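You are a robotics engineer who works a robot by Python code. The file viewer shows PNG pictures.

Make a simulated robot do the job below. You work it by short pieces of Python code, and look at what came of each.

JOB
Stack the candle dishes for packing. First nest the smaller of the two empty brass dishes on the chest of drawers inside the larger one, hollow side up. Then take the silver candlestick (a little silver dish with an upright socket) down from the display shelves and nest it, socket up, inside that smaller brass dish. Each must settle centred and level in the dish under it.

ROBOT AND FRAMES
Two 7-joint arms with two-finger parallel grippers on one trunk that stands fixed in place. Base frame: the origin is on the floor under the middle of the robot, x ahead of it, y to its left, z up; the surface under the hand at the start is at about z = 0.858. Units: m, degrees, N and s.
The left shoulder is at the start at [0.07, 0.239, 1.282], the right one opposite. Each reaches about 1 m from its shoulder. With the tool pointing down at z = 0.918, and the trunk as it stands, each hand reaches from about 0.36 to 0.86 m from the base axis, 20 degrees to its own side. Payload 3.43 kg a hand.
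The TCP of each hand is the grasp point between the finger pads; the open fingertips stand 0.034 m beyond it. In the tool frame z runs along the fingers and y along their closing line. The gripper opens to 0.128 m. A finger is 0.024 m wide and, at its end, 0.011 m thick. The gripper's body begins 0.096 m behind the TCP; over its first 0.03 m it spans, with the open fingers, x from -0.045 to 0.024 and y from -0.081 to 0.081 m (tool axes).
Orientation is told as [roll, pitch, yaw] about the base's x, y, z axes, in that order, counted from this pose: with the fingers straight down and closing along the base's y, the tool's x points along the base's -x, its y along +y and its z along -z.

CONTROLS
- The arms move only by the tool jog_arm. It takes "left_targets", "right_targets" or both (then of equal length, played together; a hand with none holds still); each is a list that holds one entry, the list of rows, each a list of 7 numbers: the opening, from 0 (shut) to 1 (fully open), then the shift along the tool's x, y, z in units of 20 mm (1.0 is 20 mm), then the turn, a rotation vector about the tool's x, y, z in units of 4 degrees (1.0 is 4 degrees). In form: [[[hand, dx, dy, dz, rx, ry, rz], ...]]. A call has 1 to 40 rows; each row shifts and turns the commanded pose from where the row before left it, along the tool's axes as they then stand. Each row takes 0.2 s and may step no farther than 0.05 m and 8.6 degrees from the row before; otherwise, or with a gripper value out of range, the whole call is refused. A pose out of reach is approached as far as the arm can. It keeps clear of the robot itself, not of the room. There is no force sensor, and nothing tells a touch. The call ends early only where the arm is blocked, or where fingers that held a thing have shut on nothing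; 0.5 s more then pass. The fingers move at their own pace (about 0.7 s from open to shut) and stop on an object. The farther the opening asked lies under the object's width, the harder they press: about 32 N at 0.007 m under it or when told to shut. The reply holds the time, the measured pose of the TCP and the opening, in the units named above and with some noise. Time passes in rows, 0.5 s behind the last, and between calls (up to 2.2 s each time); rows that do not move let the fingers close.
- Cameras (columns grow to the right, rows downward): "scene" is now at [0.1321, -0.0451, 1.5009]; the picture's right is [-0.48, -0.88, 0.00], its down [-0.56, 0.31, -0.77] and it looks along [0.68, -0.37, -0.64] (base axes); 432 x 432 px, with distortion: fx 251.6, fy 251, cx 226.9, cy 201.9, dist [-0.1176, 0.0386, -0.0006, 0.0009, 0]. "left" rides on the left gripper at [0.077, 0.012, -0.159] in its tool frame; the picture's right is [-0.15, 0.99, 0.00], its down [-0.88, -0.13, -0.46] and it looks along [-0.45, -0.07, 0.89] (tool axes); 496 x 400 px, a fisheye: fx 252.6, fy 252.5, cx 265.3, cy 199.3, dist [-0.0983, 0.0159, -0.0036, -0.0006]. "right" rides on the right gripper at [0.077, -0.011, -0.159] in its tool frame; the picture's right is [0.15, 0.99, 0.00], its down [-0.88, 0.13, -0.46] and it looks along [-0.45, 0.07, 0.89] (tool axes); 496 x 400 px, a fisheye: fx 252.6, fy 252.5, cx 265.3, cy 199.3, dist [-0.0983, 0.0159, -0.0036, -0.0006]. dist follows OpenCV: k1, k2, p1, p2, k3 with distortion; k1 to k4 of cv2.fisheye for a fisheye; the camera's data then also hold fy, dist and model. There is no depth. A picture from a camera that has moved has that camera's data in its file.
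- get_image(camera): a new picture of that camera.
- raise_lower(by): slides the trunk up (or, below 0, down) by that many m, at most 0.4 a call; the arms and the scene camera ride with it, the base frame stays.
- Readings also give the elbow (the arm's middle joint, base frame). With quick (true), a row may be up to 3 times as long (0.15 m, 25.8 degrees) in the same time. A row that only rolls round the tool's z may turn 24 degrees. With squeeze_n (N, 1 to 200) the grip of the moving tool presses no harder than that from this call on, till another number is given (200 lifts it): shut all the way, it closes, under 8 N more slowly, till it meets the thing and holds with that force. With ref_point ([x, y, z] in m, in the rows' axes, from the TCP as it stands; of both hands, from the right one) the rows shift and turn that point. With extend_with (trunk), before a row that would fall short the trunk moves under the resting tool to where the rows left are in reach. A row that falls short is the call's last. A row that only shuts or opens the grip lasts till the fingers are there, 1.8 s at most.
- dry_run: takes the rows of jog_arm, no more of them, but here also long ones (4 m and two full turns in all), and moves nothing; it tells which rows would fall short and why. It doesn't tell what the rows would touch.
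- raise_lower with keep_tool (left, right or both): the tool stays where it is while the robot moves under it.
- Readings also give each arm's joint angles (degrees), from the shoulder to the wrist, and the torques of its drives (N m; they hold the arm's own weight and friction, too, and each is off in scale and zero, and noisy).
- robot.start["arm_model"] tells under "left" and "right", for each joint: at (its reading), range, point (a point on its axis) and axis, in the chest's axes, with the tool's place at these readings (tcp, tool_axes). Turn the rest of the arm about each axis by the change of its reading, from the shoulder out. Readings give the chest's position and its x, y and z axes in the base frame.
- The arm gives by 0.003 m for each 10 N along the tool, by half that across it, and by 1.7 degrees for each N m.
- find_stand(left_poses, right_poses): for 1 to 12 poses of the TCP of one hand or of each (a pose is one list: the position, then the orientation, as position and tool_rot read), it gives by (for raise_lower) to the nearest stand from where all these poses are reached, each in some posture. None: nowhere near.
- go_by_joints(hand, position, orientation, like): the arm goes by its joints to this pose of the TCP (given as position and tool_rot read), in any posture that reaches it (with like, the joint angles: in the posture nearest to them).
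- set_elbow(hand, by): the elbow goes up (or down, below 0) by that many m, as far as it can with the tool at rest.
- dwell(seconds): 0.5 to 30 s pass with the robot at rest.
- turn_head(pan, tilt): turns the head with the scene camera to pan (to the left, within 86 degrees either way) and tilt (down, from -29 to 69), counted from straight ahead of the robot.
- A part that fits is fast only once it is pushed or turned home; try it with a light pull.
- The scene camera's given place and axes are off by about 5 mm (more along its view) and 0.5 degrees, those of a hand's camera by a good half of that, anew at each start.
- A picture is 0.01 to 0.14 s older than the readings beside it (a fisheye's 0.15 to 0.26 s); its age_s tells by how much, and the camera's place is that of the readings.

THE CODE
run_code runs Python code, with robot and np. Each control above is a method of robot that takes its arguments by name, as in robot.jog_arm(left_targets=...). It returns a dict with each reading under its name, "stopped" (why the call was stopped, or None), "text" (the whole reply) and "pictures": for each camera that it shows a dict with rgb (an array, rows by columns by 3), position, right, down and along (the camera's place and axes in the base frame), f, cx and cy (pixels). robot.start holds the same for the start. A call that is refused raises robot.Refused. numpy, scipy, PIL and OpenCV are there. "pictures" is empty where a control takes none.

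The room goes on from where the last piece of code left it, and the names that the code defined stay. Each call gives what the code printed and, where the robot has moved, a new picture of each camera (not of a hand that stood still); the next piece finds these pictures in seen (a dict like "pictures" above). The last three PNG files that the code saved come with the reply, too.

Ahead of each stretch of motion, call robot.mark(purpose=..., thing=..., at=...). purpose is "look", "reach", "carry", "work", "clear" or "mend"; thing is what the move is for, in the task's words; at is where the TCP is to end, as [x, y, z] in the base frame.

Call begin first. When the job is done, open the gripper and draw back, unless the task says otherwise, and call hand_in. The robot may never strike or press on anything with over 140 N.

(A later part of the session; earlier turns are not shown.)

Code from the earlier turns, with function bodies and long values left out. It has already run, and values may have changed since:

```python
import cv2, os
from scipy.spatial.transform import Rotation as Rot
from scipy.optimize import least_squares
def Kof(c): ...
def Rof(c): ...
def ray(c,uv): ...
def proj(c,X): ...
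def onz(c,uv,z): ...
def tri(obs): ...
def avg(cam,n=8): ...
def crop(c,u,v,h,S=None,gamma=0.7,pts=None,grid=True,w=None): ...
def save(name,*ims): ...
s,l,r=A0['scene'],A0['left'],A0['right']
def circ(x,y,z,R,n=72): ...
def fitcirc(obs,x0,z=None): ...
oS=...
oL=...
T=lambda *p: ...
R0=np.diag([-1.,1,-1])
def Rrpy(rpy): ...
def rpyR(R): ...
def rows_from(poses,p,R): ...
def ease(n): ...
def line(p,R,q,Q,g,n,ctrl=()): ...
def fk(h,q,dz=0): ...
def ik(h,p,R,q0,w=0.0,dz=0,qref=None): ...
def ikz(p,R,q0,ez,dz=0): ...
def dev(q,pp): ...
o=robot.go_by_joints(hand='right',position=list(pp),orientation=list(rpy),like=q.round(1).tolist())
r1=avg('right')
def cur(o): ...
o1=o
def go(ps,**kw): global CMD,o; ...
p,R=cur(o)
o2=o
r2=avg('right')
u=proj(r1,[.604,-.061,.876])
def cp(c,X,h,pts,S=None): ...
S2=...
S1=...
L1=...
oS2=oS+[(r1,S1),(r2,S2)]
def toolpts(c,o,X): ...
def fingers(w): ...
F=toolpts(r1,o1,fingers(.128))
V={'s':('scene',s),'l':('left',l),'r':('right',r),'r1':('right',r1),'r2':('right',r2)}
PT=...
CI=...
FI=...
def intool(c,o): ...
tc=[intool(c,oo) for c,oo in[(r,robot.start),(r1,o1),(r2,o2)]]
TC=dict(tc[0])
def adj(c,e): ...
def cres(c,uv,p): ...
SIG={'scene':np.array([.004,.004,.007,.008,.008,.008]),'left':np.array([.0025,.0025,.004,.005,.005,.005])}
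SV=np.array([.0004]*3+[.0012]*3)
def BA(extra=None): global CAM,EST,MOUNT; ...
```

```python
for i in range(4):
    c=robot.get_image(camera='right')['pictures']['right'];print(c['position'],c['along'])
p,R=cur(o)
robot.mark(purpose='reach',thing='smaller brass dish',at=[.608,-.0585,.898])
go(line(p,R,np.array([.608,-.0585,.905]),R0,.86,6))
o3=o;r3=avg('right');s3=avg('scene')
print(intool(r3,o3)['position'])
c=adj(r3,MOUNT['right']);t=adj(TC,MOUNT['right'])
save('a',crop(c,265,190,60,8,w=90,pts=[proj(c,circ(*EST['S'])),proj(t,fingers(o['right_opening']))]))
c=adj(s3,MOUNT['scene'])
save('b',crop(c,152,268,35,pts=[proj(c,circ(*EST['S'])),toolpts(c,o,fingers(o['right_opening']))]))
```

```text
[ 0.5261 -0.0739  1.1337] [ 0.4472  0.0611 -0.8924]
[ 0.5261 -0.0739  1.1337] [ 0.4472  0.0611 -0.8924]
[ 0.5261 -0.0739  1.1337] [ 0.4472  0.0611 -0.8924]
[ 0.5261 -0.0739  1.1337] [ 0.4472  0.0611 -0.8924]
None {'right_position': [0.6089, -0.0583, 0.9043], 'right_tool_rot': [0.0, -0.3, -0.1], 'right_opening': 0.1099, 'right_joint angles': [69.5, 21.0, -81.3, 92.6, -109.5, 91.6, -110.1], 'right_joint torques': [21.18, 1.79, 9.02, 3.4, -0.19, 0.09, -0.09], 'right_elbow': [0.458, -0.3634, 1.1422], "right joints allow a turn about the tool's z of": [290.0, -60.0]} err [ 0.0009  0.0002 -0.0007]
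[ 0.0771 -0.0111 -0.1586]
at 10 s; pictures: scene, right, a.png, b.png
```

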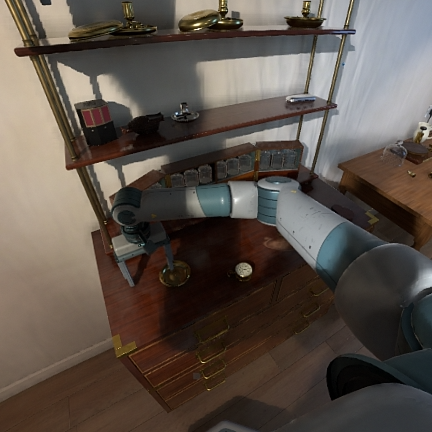

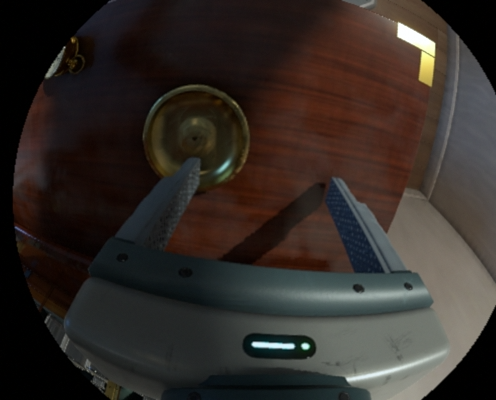

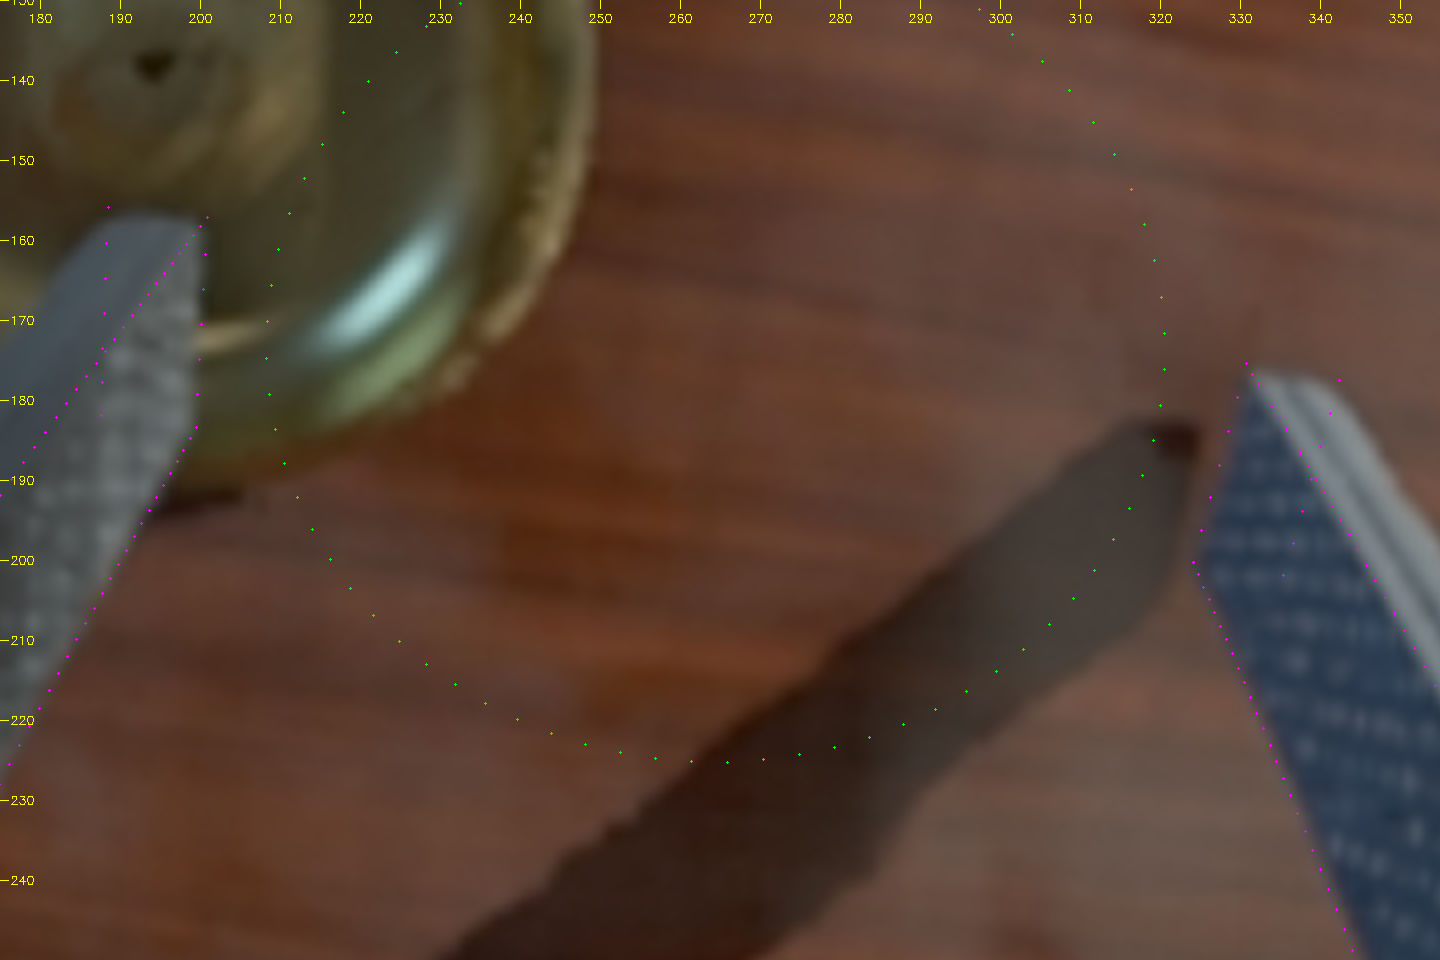

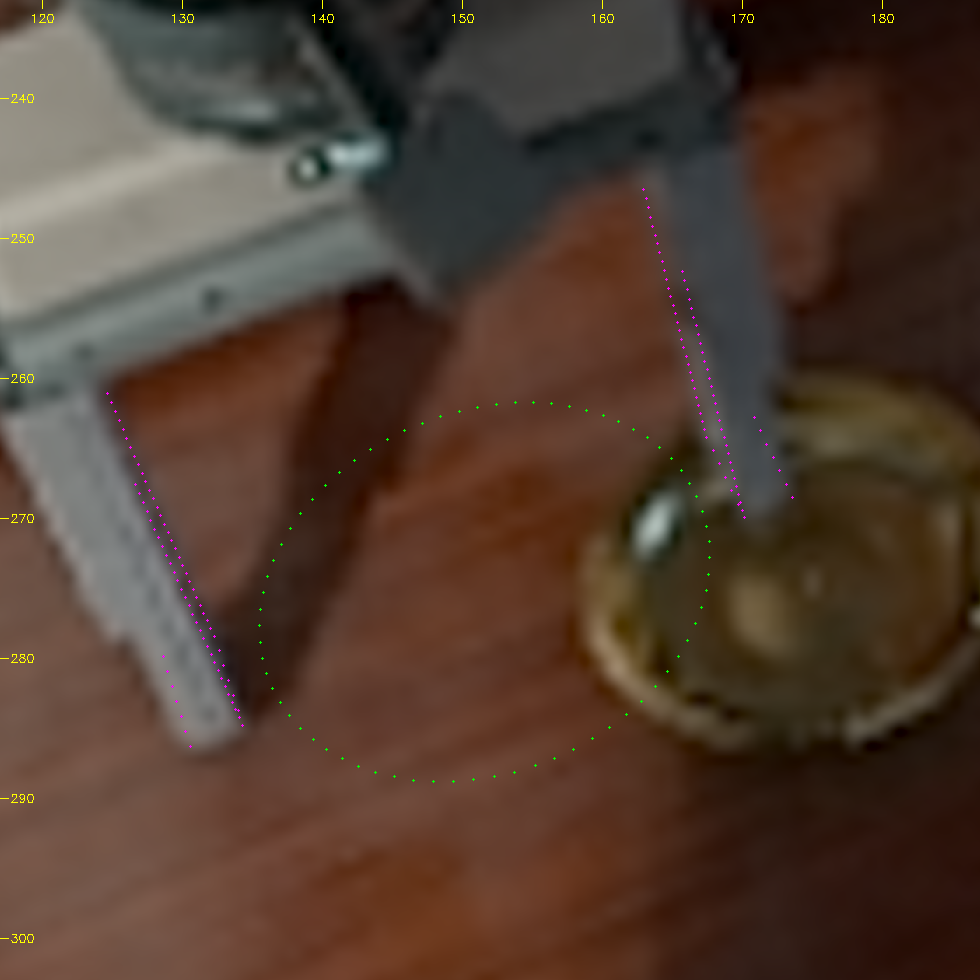

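```python
c=adj(r3,MOUNT['right'])
print(onz(c,(194,138),.858))
X=onz(c,(196,138.5),.869);print(X)
save('a',crop(c,196,138,62,8,pts=[proj(c,circ(X[0],X[1],.869,.0476))]))
save('b',crop(s3,175,273,25,12),crop(r3,415,55,50,6))
save('c',crop(s3,216,216,216,3,grid=False))
```

```text
[ 0.5841 -0.1233  0.858 ]
[ 0.5814 -0.1186  0.869 ]
at 10 s; pictures: a.png, b.png, c.png
```

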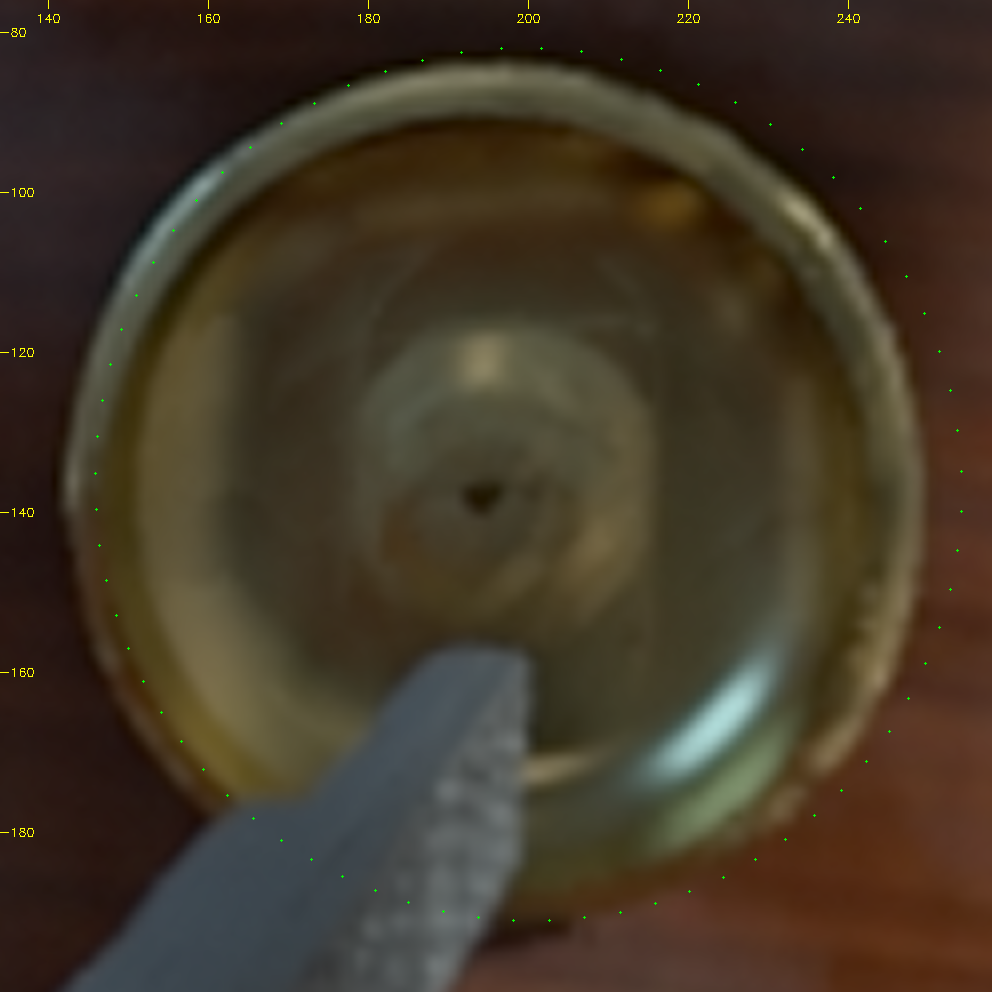

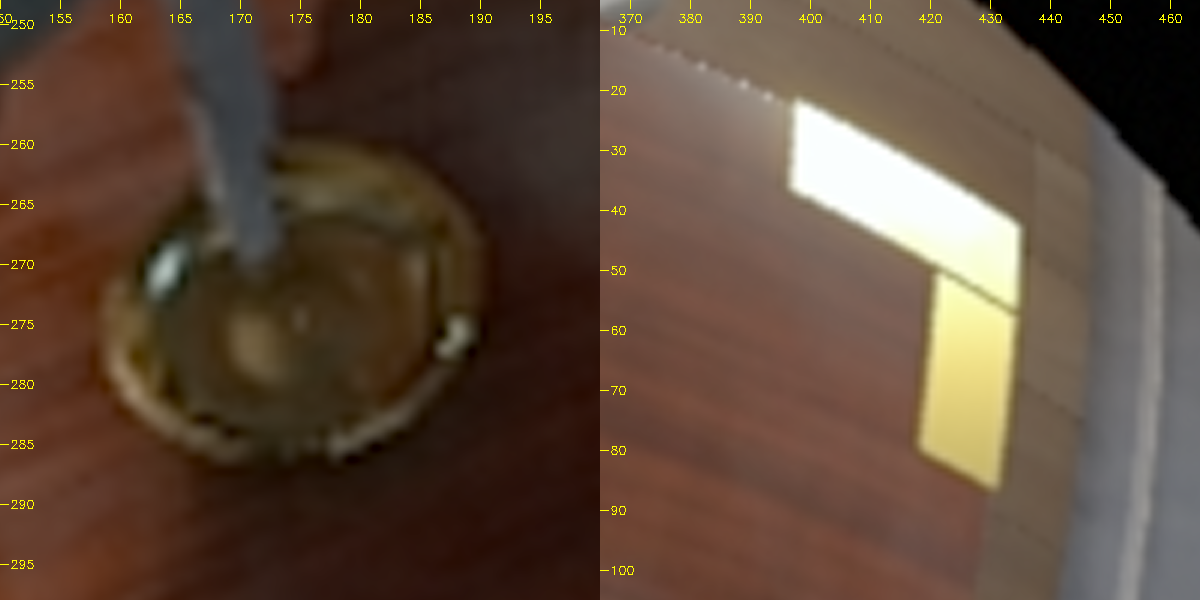

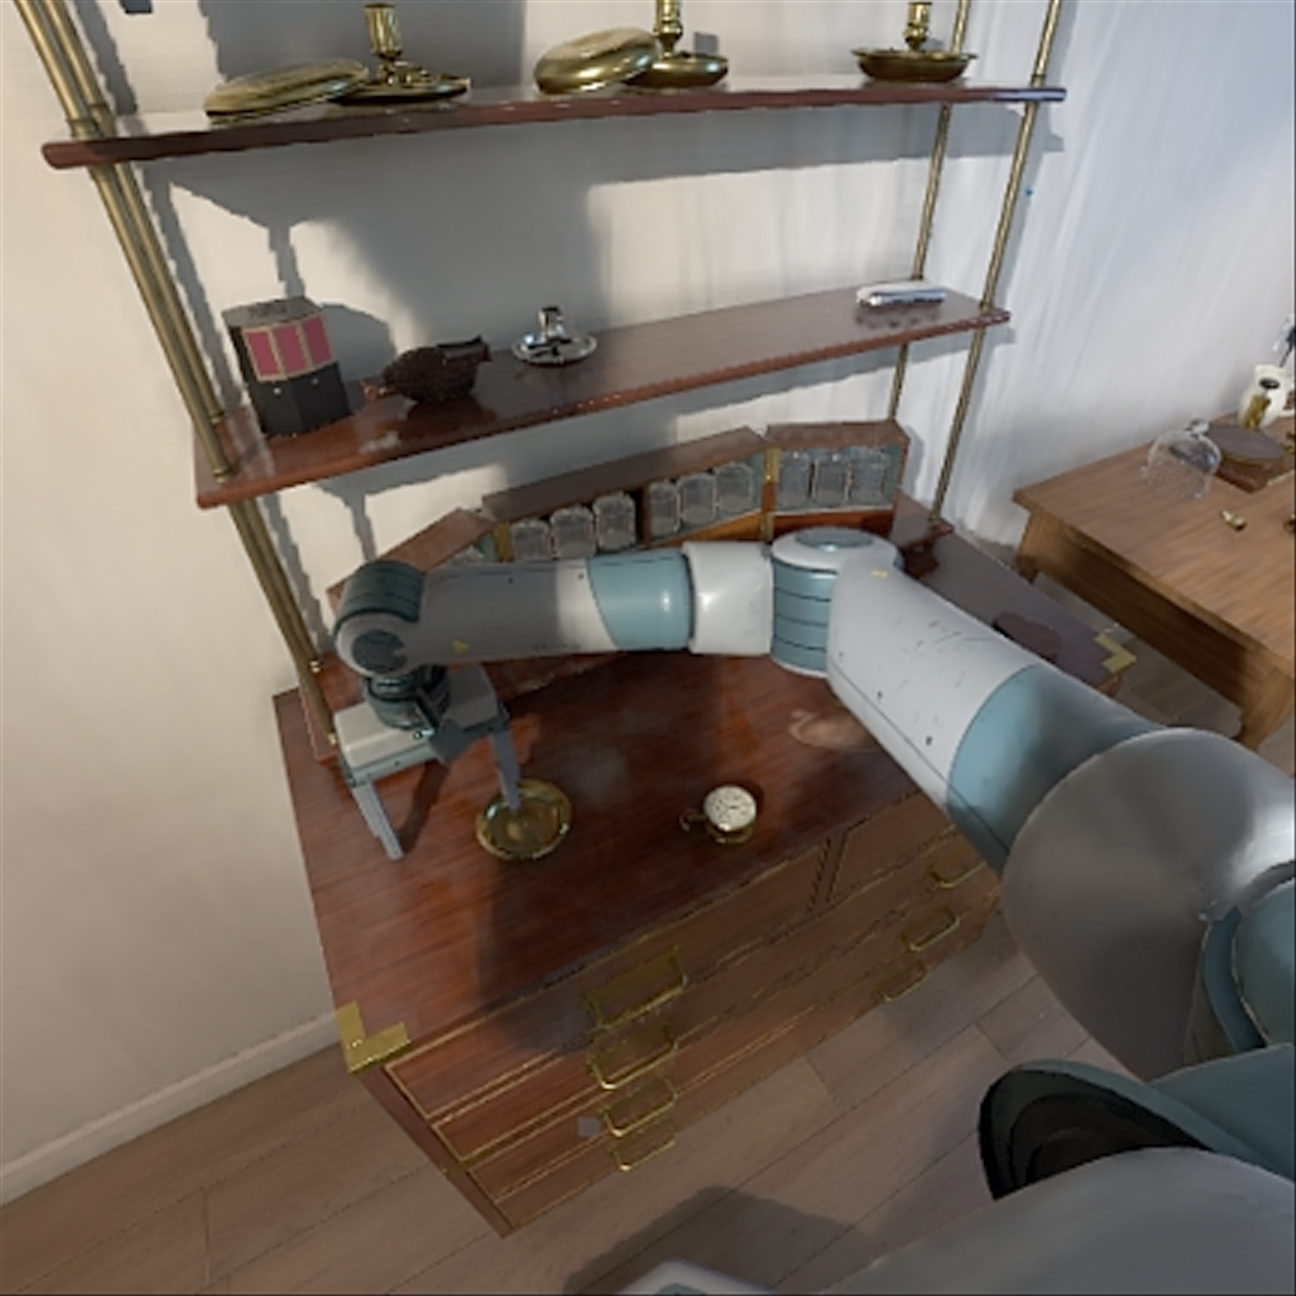

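```python
V['r3']=('right',r3);V['s3']=('scene',s3)
PT['A']['r3']=(420.7,50);PT['B']['r3']=(396.3,36.7);PT['C']['r3']=(417.8,79.8);PT['D']['r3']=(431.6,87.2)
S3=np.array([(64,480),(88,340),(155,210),(260,120),(380,72),(510,61),(630,83),(740,137),(835,225),(900,345),(924,480),(908,620),(865,735),(790,820),(700,875),(200,815),(130,720),(85,615)])/8+[134,76]
S3s=np.array([(102,330),(130,245),(180,185),(310,138),(400,155),(465,205),(485,280),(465,365),(400,435),(330,462),(220,462),(130,410)])/12+[150,248]
CI['S2']=([.582,-.122,.869,.0476],dict(r3=S3,s3=S3s))
PT['Sc2']=dict(r3=(194.2,138),s3=(175.1,274.4))
def track(a,b,uv,h=9):
    A=cv2.getRectSubPix(a['rgb'].astype(np.float32).mean(2),(2*h+1,2*h+1),tuple(map(float,uv)))
    def f(d):
        B=cv2.getRectSubPix(b['rgb'].astype(np.float32).mean(2),(2*h+1,2*h+1),(float(uv[0]+d[0]-10),float(uv[1]+d[1]-10)))
        return ((A-A.mean())/A.std()-(B-B.mean())/B.std()).ravel().astype(float)
    return np.array(uv)+least_squares(f,[10,10.],diff_step=.01).x-10
for k in ['A','B','C','W','midFL','midFR','topFL']: PT[k]['s3']=track(s,s3,PT[k]['s'])
def ex(E): return np.array([(E['S'][2]-E['S2'][2])/.0002,(E['S'][3]-E['S2'][3])/.0001,(E['Sc'][2]-E['Sc2'][2])/.0002,*((E['Sc'][:2]-E['S'][:2])/.0005),*((E['Sc2'][:2]-E['S2'][:2])/.0005)])
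BA(ex)
```

```text
rms 0.561901810824953 {'scene': array([ 0.0014,  0.0006, -0.0038, -0.0036,  0.0071,  0.0038]), 'left': array([ 0.0003,  0.0007, -0.001 , -0.0036,  0.0064, -0.0005]), 'right': array([ 0.0004, -0.0019, -0.0019, -0.0012,  0.0002, -0.0013])}
A [0.4514 0.0723 0.8543] [0.0007 0.0009 0.0015]
B [0.4504 0.041  0.8548] [0.0007 0.0008 0.0014]
C [0.4863 0.0713 0.8551] [0.0007 0.0009 0.0015]
D [0.4872 0.0895 0.8565] [0.0007 0.0011 0.0016]
W [ 0.4857 -0.3014  0.8833] [0.0008 0.0007 0.0012]
Sc [ 0.6082 -0.0584  0.8609] [0.0008 0.0006 0.0016]
FR [ 0.4325 -0.8994  0.8476] [0.0025 0.0048 0.0056]
BL [0.9047 0.0871 0.8525] [0.0041 0.0017 0.0053]
midFL [0.7342 0.0472 1.2099] [0.002  0.0011 0.002 ]
midFR [ 0.729  -0.8447  1.2101] [0.0032 0.0039 0.003 ]
topFL [0.7324 0.0464 1.4514] [0.0023 0.0013 0.0018]
Sc2 [ 0.5828 -0.1225  0.8609] [0.0007 0.0006 0.0016]
S [ 0.6081 -0.0581  0.8699  0.0476] [0.0007 0.0005 0.0013 0.0002]
L [ 0.5507 -0.5535  0.875   0.0656] [0.0015 0.0011 0.0023 0.0004]
S2 [ 0.5824 -0.1223  0.8699  0.0476] [0.0007 0.0005 0.0013 0.0002]
at 10 s; pictures: none, as the robot has not moved
```

```python
p,R=cur(o);g=np.array([.5824,-.1223,.8985])
robot.mark(purpose='mend',thing='smaller brass dish',at=g.tolist())
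go(line(p,R,g,R0,.88,11,ctrl=[p+[0,0,.04],g+[0,0,.05],g+[0,0,.03]]))
o4=o;r4=avg('right');s4=avg('scene')
c=adj(r4,MOUNT['right']);t=adj(TC,MOUNT['right'])
save('a',crop(c,265,175,60,8,w=90,pts=[proj(c,circ(*EST['S2'])),proj(t,fingers(o['right_opening']))]))
c=adj(s4,MOUNT['scene'])
save('b',crop(c,174,270,28,pts=[proj(c,circ(*EST['S2'])),toolpts(c,o,fingers(o['right_opening']))]))
```

```text
None {'right_position': [0.5829, -0.1235, 0.8972], 'right_tool_rot': [0.0, -0.2, -0.1], 'right_opening': 0.1132, 'right_joint angles': [68.0, 30.3, -81.4, 101.4, -109.5, 90.8, -110.5], 'right_joint torques': [19.67, 2.45, 8.94, 3.08, -0.26, -0.02, -0.09], 'right_elbow': [0.4293, -0.4262, 1.1429], "right joints allow a turn about the tool's z of": [290.0, -60.0]} err [ 0.0005 -0.0012 -0.0013]
at 12 s; pictures: scene, right, a.png, b.png
```

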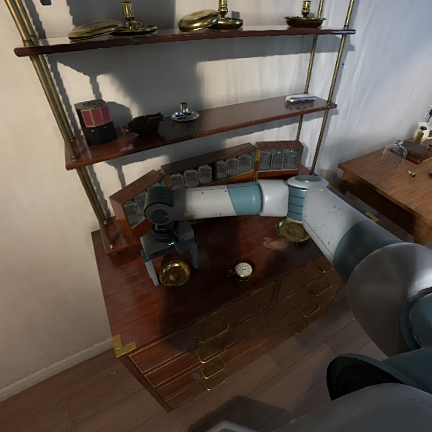

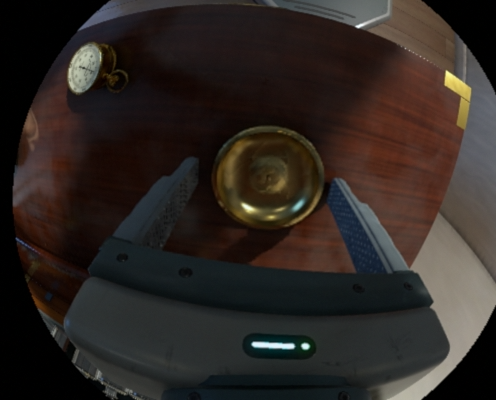

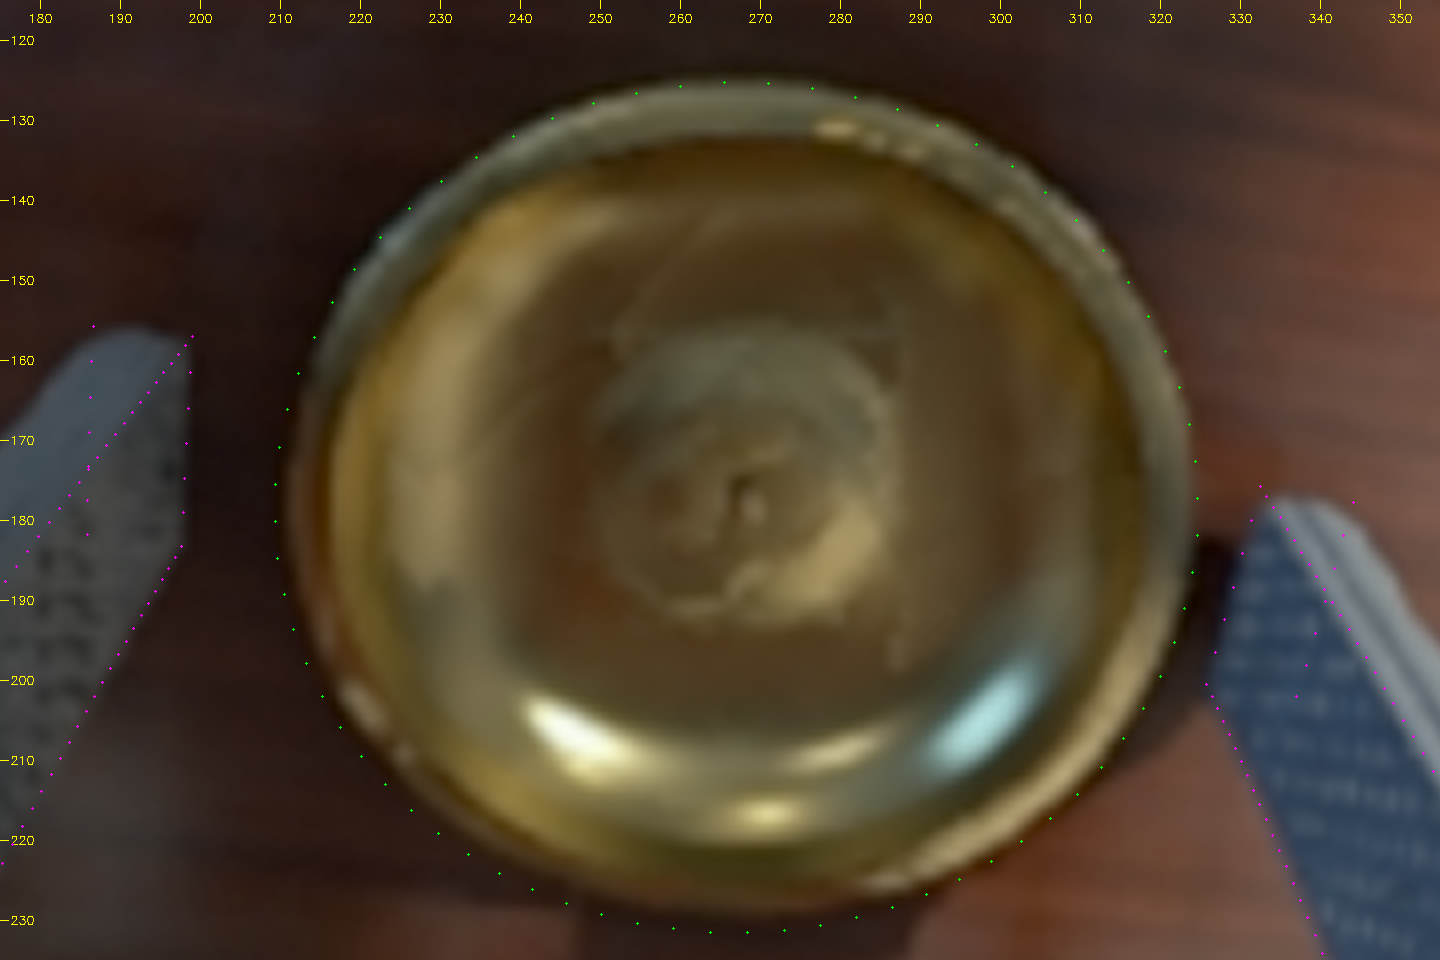

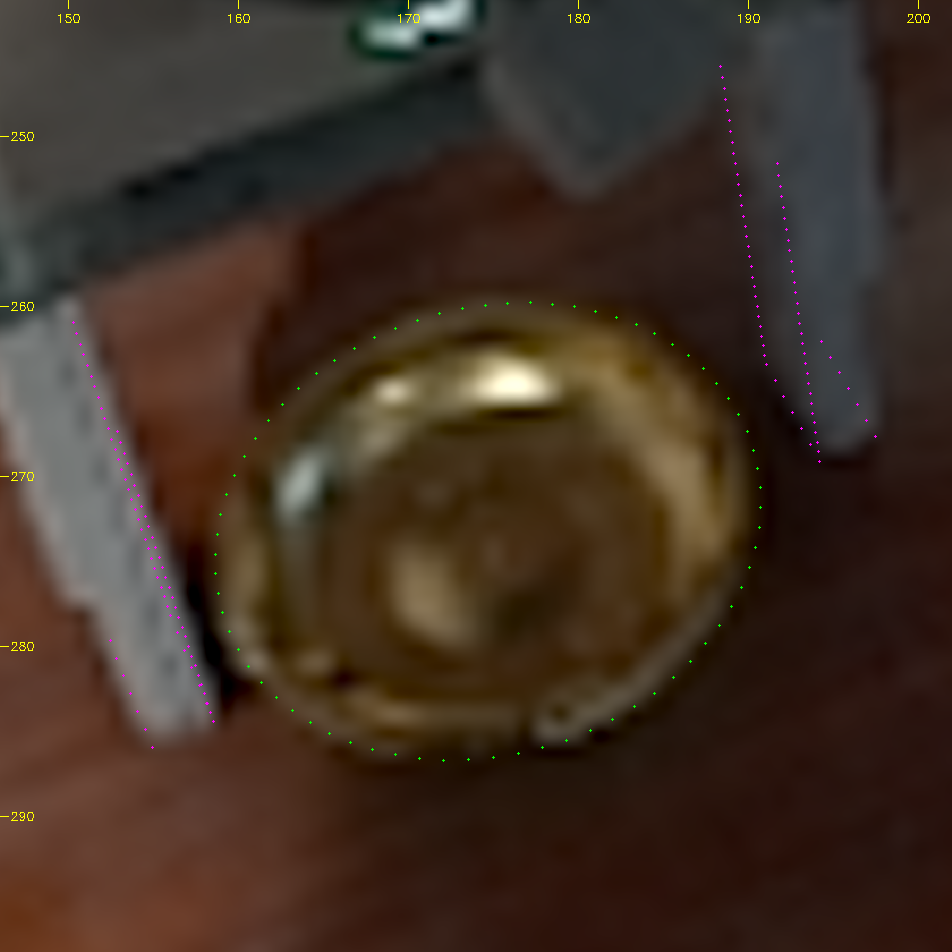

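```python
robot.mark(purpose='reach',thing='smaller brass dish',at=g.tolist())
o=robot.jog_arm(right_targets=[[[0,0,0,0,0,0,0]]],squeeze_n=14);print(o['text'])
o5=o;r5=avg('right');s5=avg('scene')
t=adj(TC,MOUNT['right'])
save('a',crop(r5,265,175,60,8,w=90,pts=[proj(t,fingers(o['right_opening']))]))
c=adj(s5,MOUNT['scene'])
save('b',crop(c,174,270,28,12,pts=[proj(c,circ(*EST['S2'])),toolpts(c,o,fingers(o['right_opening']))]),crop(c,293,228,28,12,pts=[proj(c,circ(*EST['L']))]))
```

```text
clock: 13.9
left_position: [0.589, 0.04, 1.5467]
left_tool_rot: [0.0, 0.0, 0.1]
left_opening: 0.1283
left_joint angles: [144.1, -1.6, -123.8, 38.3, -31.6, 114.8, -143.7]
left_joint torques: [24.03, 5.47, 2.27, -5.16, -0.22, 0.04, 0.21]
left_elbow: [0.3348, 0.2006, 1.6208]
right_position: [0.5828, -0.1237, 0.897]
right_tool_rot: [0.2, 0.0, 0.2]
right_opening: 0.0913
right_joint angles: [68.0, 30.4, -81.4, 101.2, -109.2, 90.7, -111.0]
right_joint torques: [19.98, 3.43, 9.15, 2.86, -0.11, 0.01, -0.16]
right_elbow: [0.4293, -0.4262, 1.1429]
right joints allow a turn about the tool's z of: [290.0, -60.0]
trunk travel left (down, up): [-0.762, 0.178]
chest position: [0.0053, -0.0008, 1.2822]
chest axes: [[1.0, 0.0, -0.0042], [0.0, 1.0, 0.0008], [0.0042, -0.0008, 1.0]]
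head pan, tilt: [-28.9, 39.2]
at 14 s; pictures: scene, right, a.png, b.png
```

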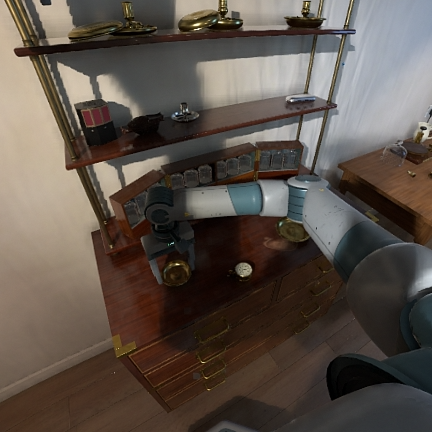

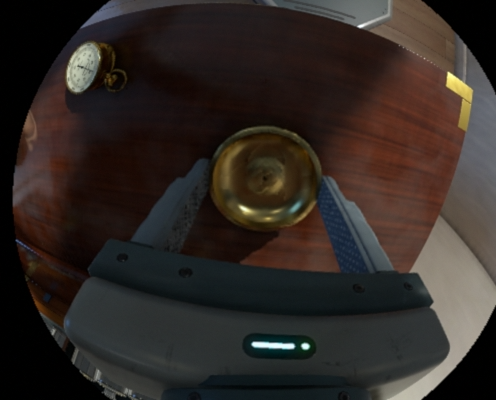

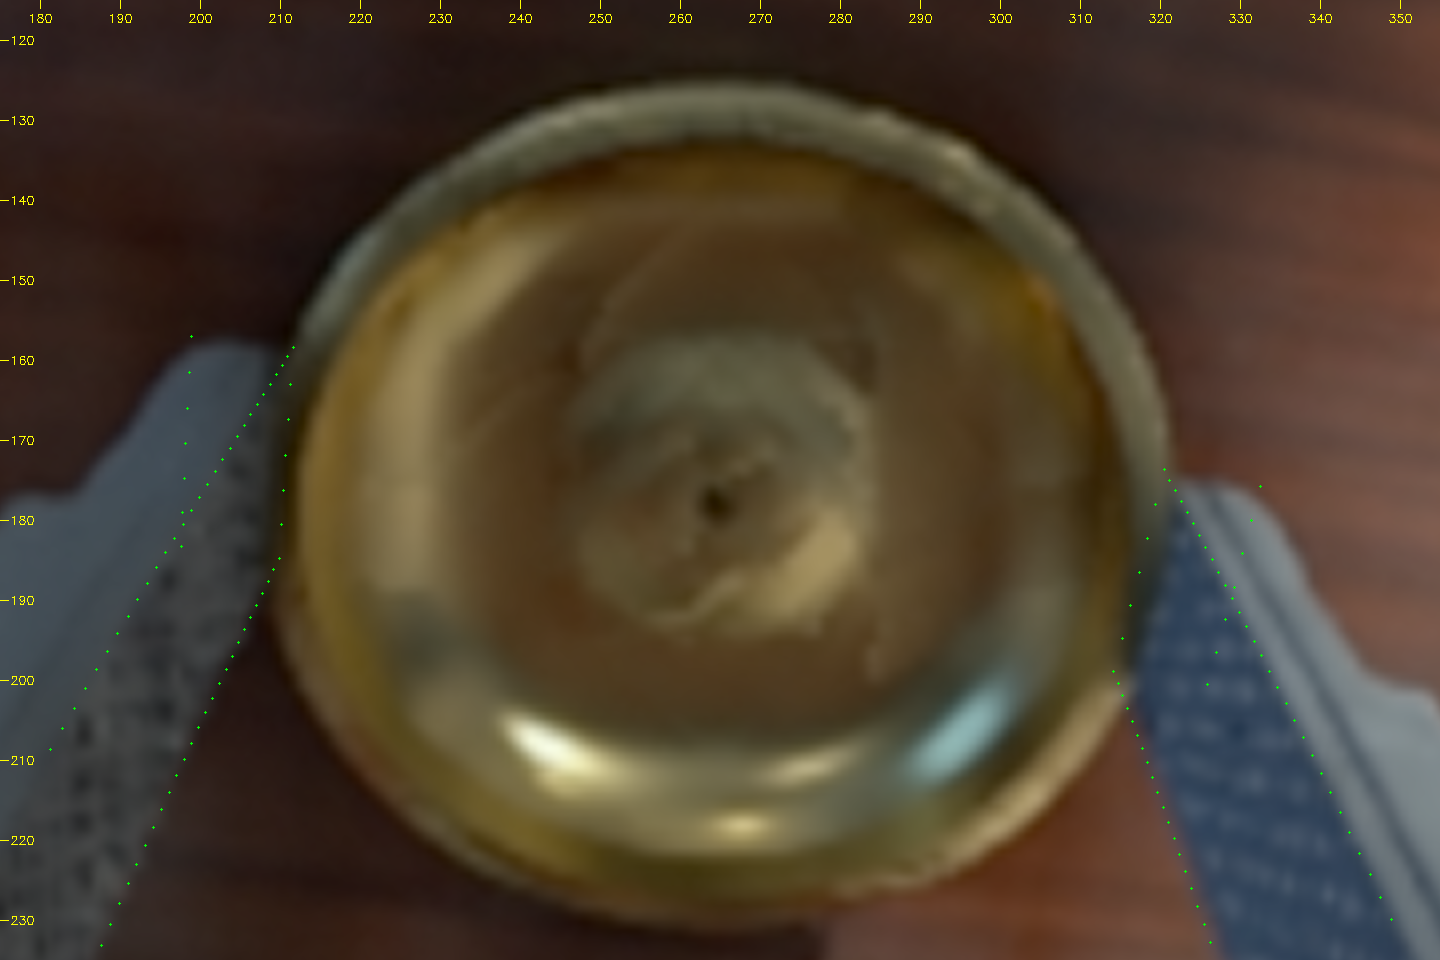

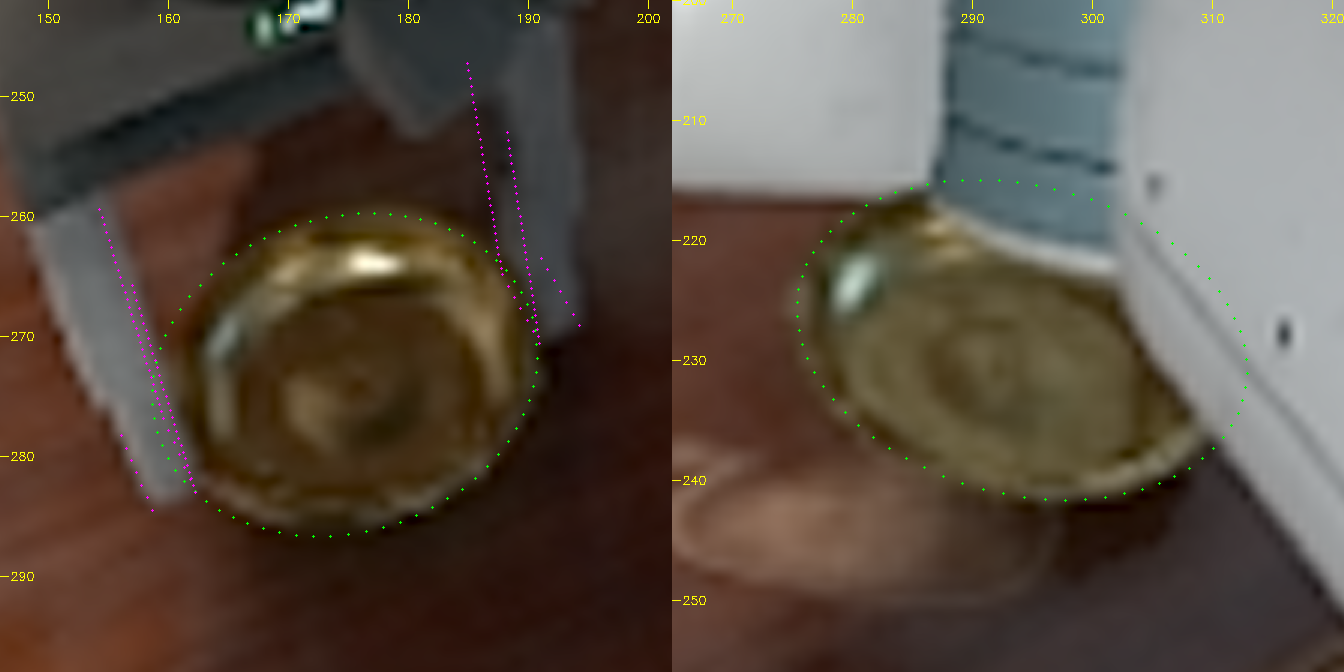

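```python
S5=np.array([(300,320),(360,225),(450,150),(570,98),(730,78),(870,103),(970,150),(1075,232),(1140,325),(1170,430),(1125,715),(1060,800),(950,880),(850,915),(730,930),(580,912),(420,835),(330,735),(280,640)])/8+[175,115]
for z in(.024,.027,.03): print(fitcirc([(t,S5)],[.001,.001,z,.046],z=z))
p,R=cur(o);g=np.array([.5507,-.5535,.935]);RL=Rrpy((0,0,-25))
ps=line(p,R,g,RL,0,24,ctrl=[p+[0,0,.10],p+[0,-.02,.11],g+[0,.02,.06],g+[0,0,.05]])
print(np.array([x[0] for x in ps])[::2])
print(robot.dry_run(right_targets=[rows_from(ps,p,R)])['text'])
robot.mark(purpose='carry',thing='smaller brass dish',at=[.5507,-.5535,.908])
go(ps)
o6=o;r6=avg('right');s6=avg('scene')
c=adj(r6,MOUNT['right'])
save('a',crop(c,265,165,80,7,w=100,pts=[proj(c,circ(*EST['L'])),S5]))
c=adj(s6,MOUNT['scene'])
save('b',crop(c,293,222,32,pts=[proj(c,circ(*EST['L'])),toolpts(c,o,fingers(o['right_opening']))]))
```

```text
(array([ 0.0009, -0.    ,  0.024 ,  0.0469]), np.float64(0.33))
(array([-0.0004,  0.0001,  0.027 ,  0.0476]), np.float64(0.33))
(array([-0.0017,  0.0003,  0.03  ,  0.0484]), np.float64(0.33))
[[ 0.5828 -0.1238  0.9039]
 [ 0.5827 -0.1257  0.9274]
 [ 0.5817 -0.1416  0.9584]
 [ 0.5787 -0.1822  0.9788]
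 [ 0.5747 -0.2349  0.9883]
 [ 0.5702 -0.2934  0.9921]
 [ 0.5656 -0.3538  0.9923]
 [ 0.5611 -0.4123  0.9898]
 [ 0.557  -0.4658  0.9847]
 [ 0.5536 -0.5107  0.9765]
 [ 0.5513 -0.543   0.9623]
 [ 0.5507 -0.5532  0.9419]]
every row is in reach
None {'right_position': [0.5488, -0.5532, 0.9368], 'right_tool_rot': [-0.2, -0.5, -24.9], 'right_opening': 0.0913, 'right_joint angles': [63.8, 72.0, -72.0, 93.5, -99.0, 83.1, -134.3], 'right_joint torques': [14.16, 11.39, 9.87, 1.23, -0.15, 0.16, -0.15], 'right_elbow': [0.2219, -0.6351, 1.2209], "right joints allow a turn about the tool's z of": [300.0, -30.0]} err [-0.0019  0.0003  0.0018]
at 20 s; pictures: scene, right, a.png, b.png
```

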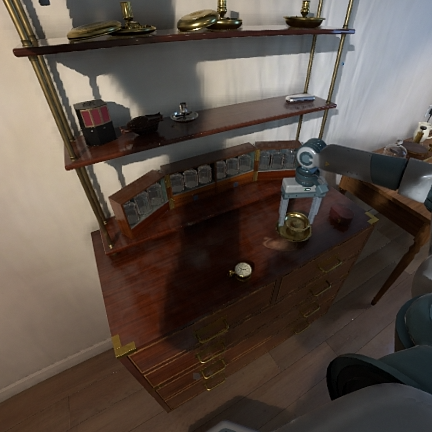

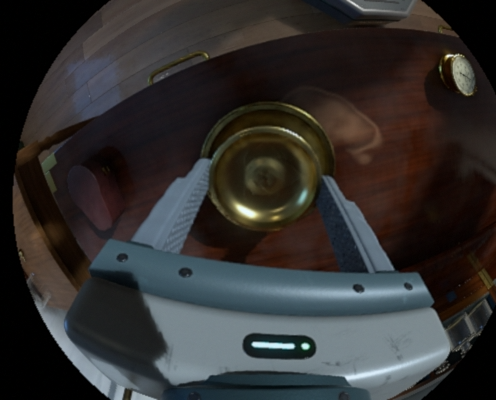

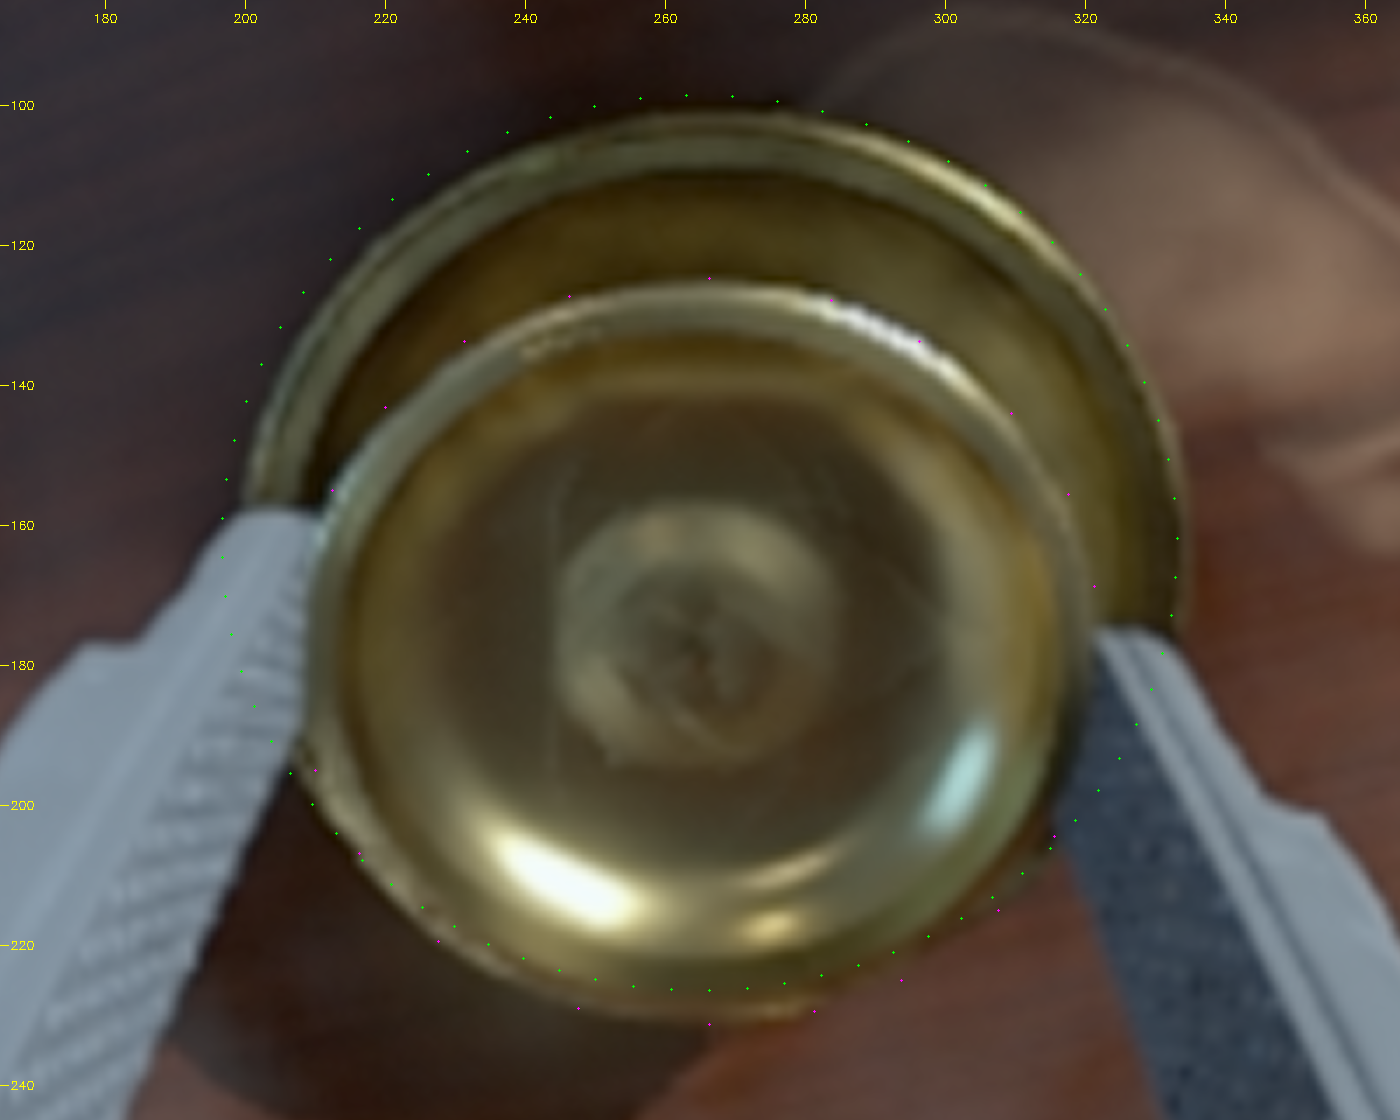

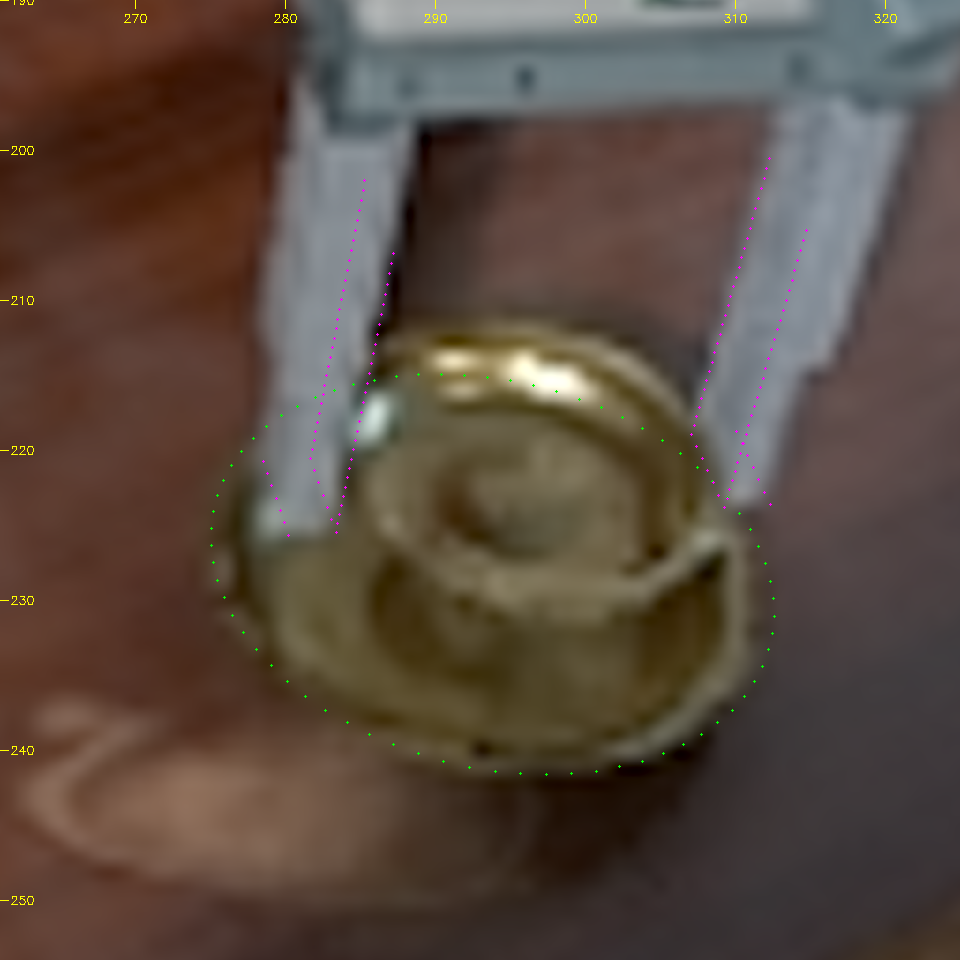

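```python
L6=np.array([(243,495),(265,400),(325,295),(400,225),(500,160),(610,122),(730,110),(840,118),(950,160),(1050,240),(1130,345),(1178,440),(1193,530),(1187,615)])/7+[165,85]
S4=np.array([(286,490),(310,355),(378,238),(478,155),(595,102),(740,80),(858,99),(985,155),(1078,220),(1148,320),(1190,430),(1194,530),(1170,640),(1098,765),(985,855),(885,895),(750,912),(560,885),(410,775),(320,655)])/8+[175,115]
save('a',crop(r4,456,98,40,8),crop(r4,86,68,40,8))
save('b',crop(r6,460,75,30,10),crop(r6,50,163,30,10),crop(r,128,102,15,20))
save('c',crop(r1,35,192,15,20),crop(s,371,218,15,20))
```

```text
at 20 s; pictures: a.png, b.png, c.png
```

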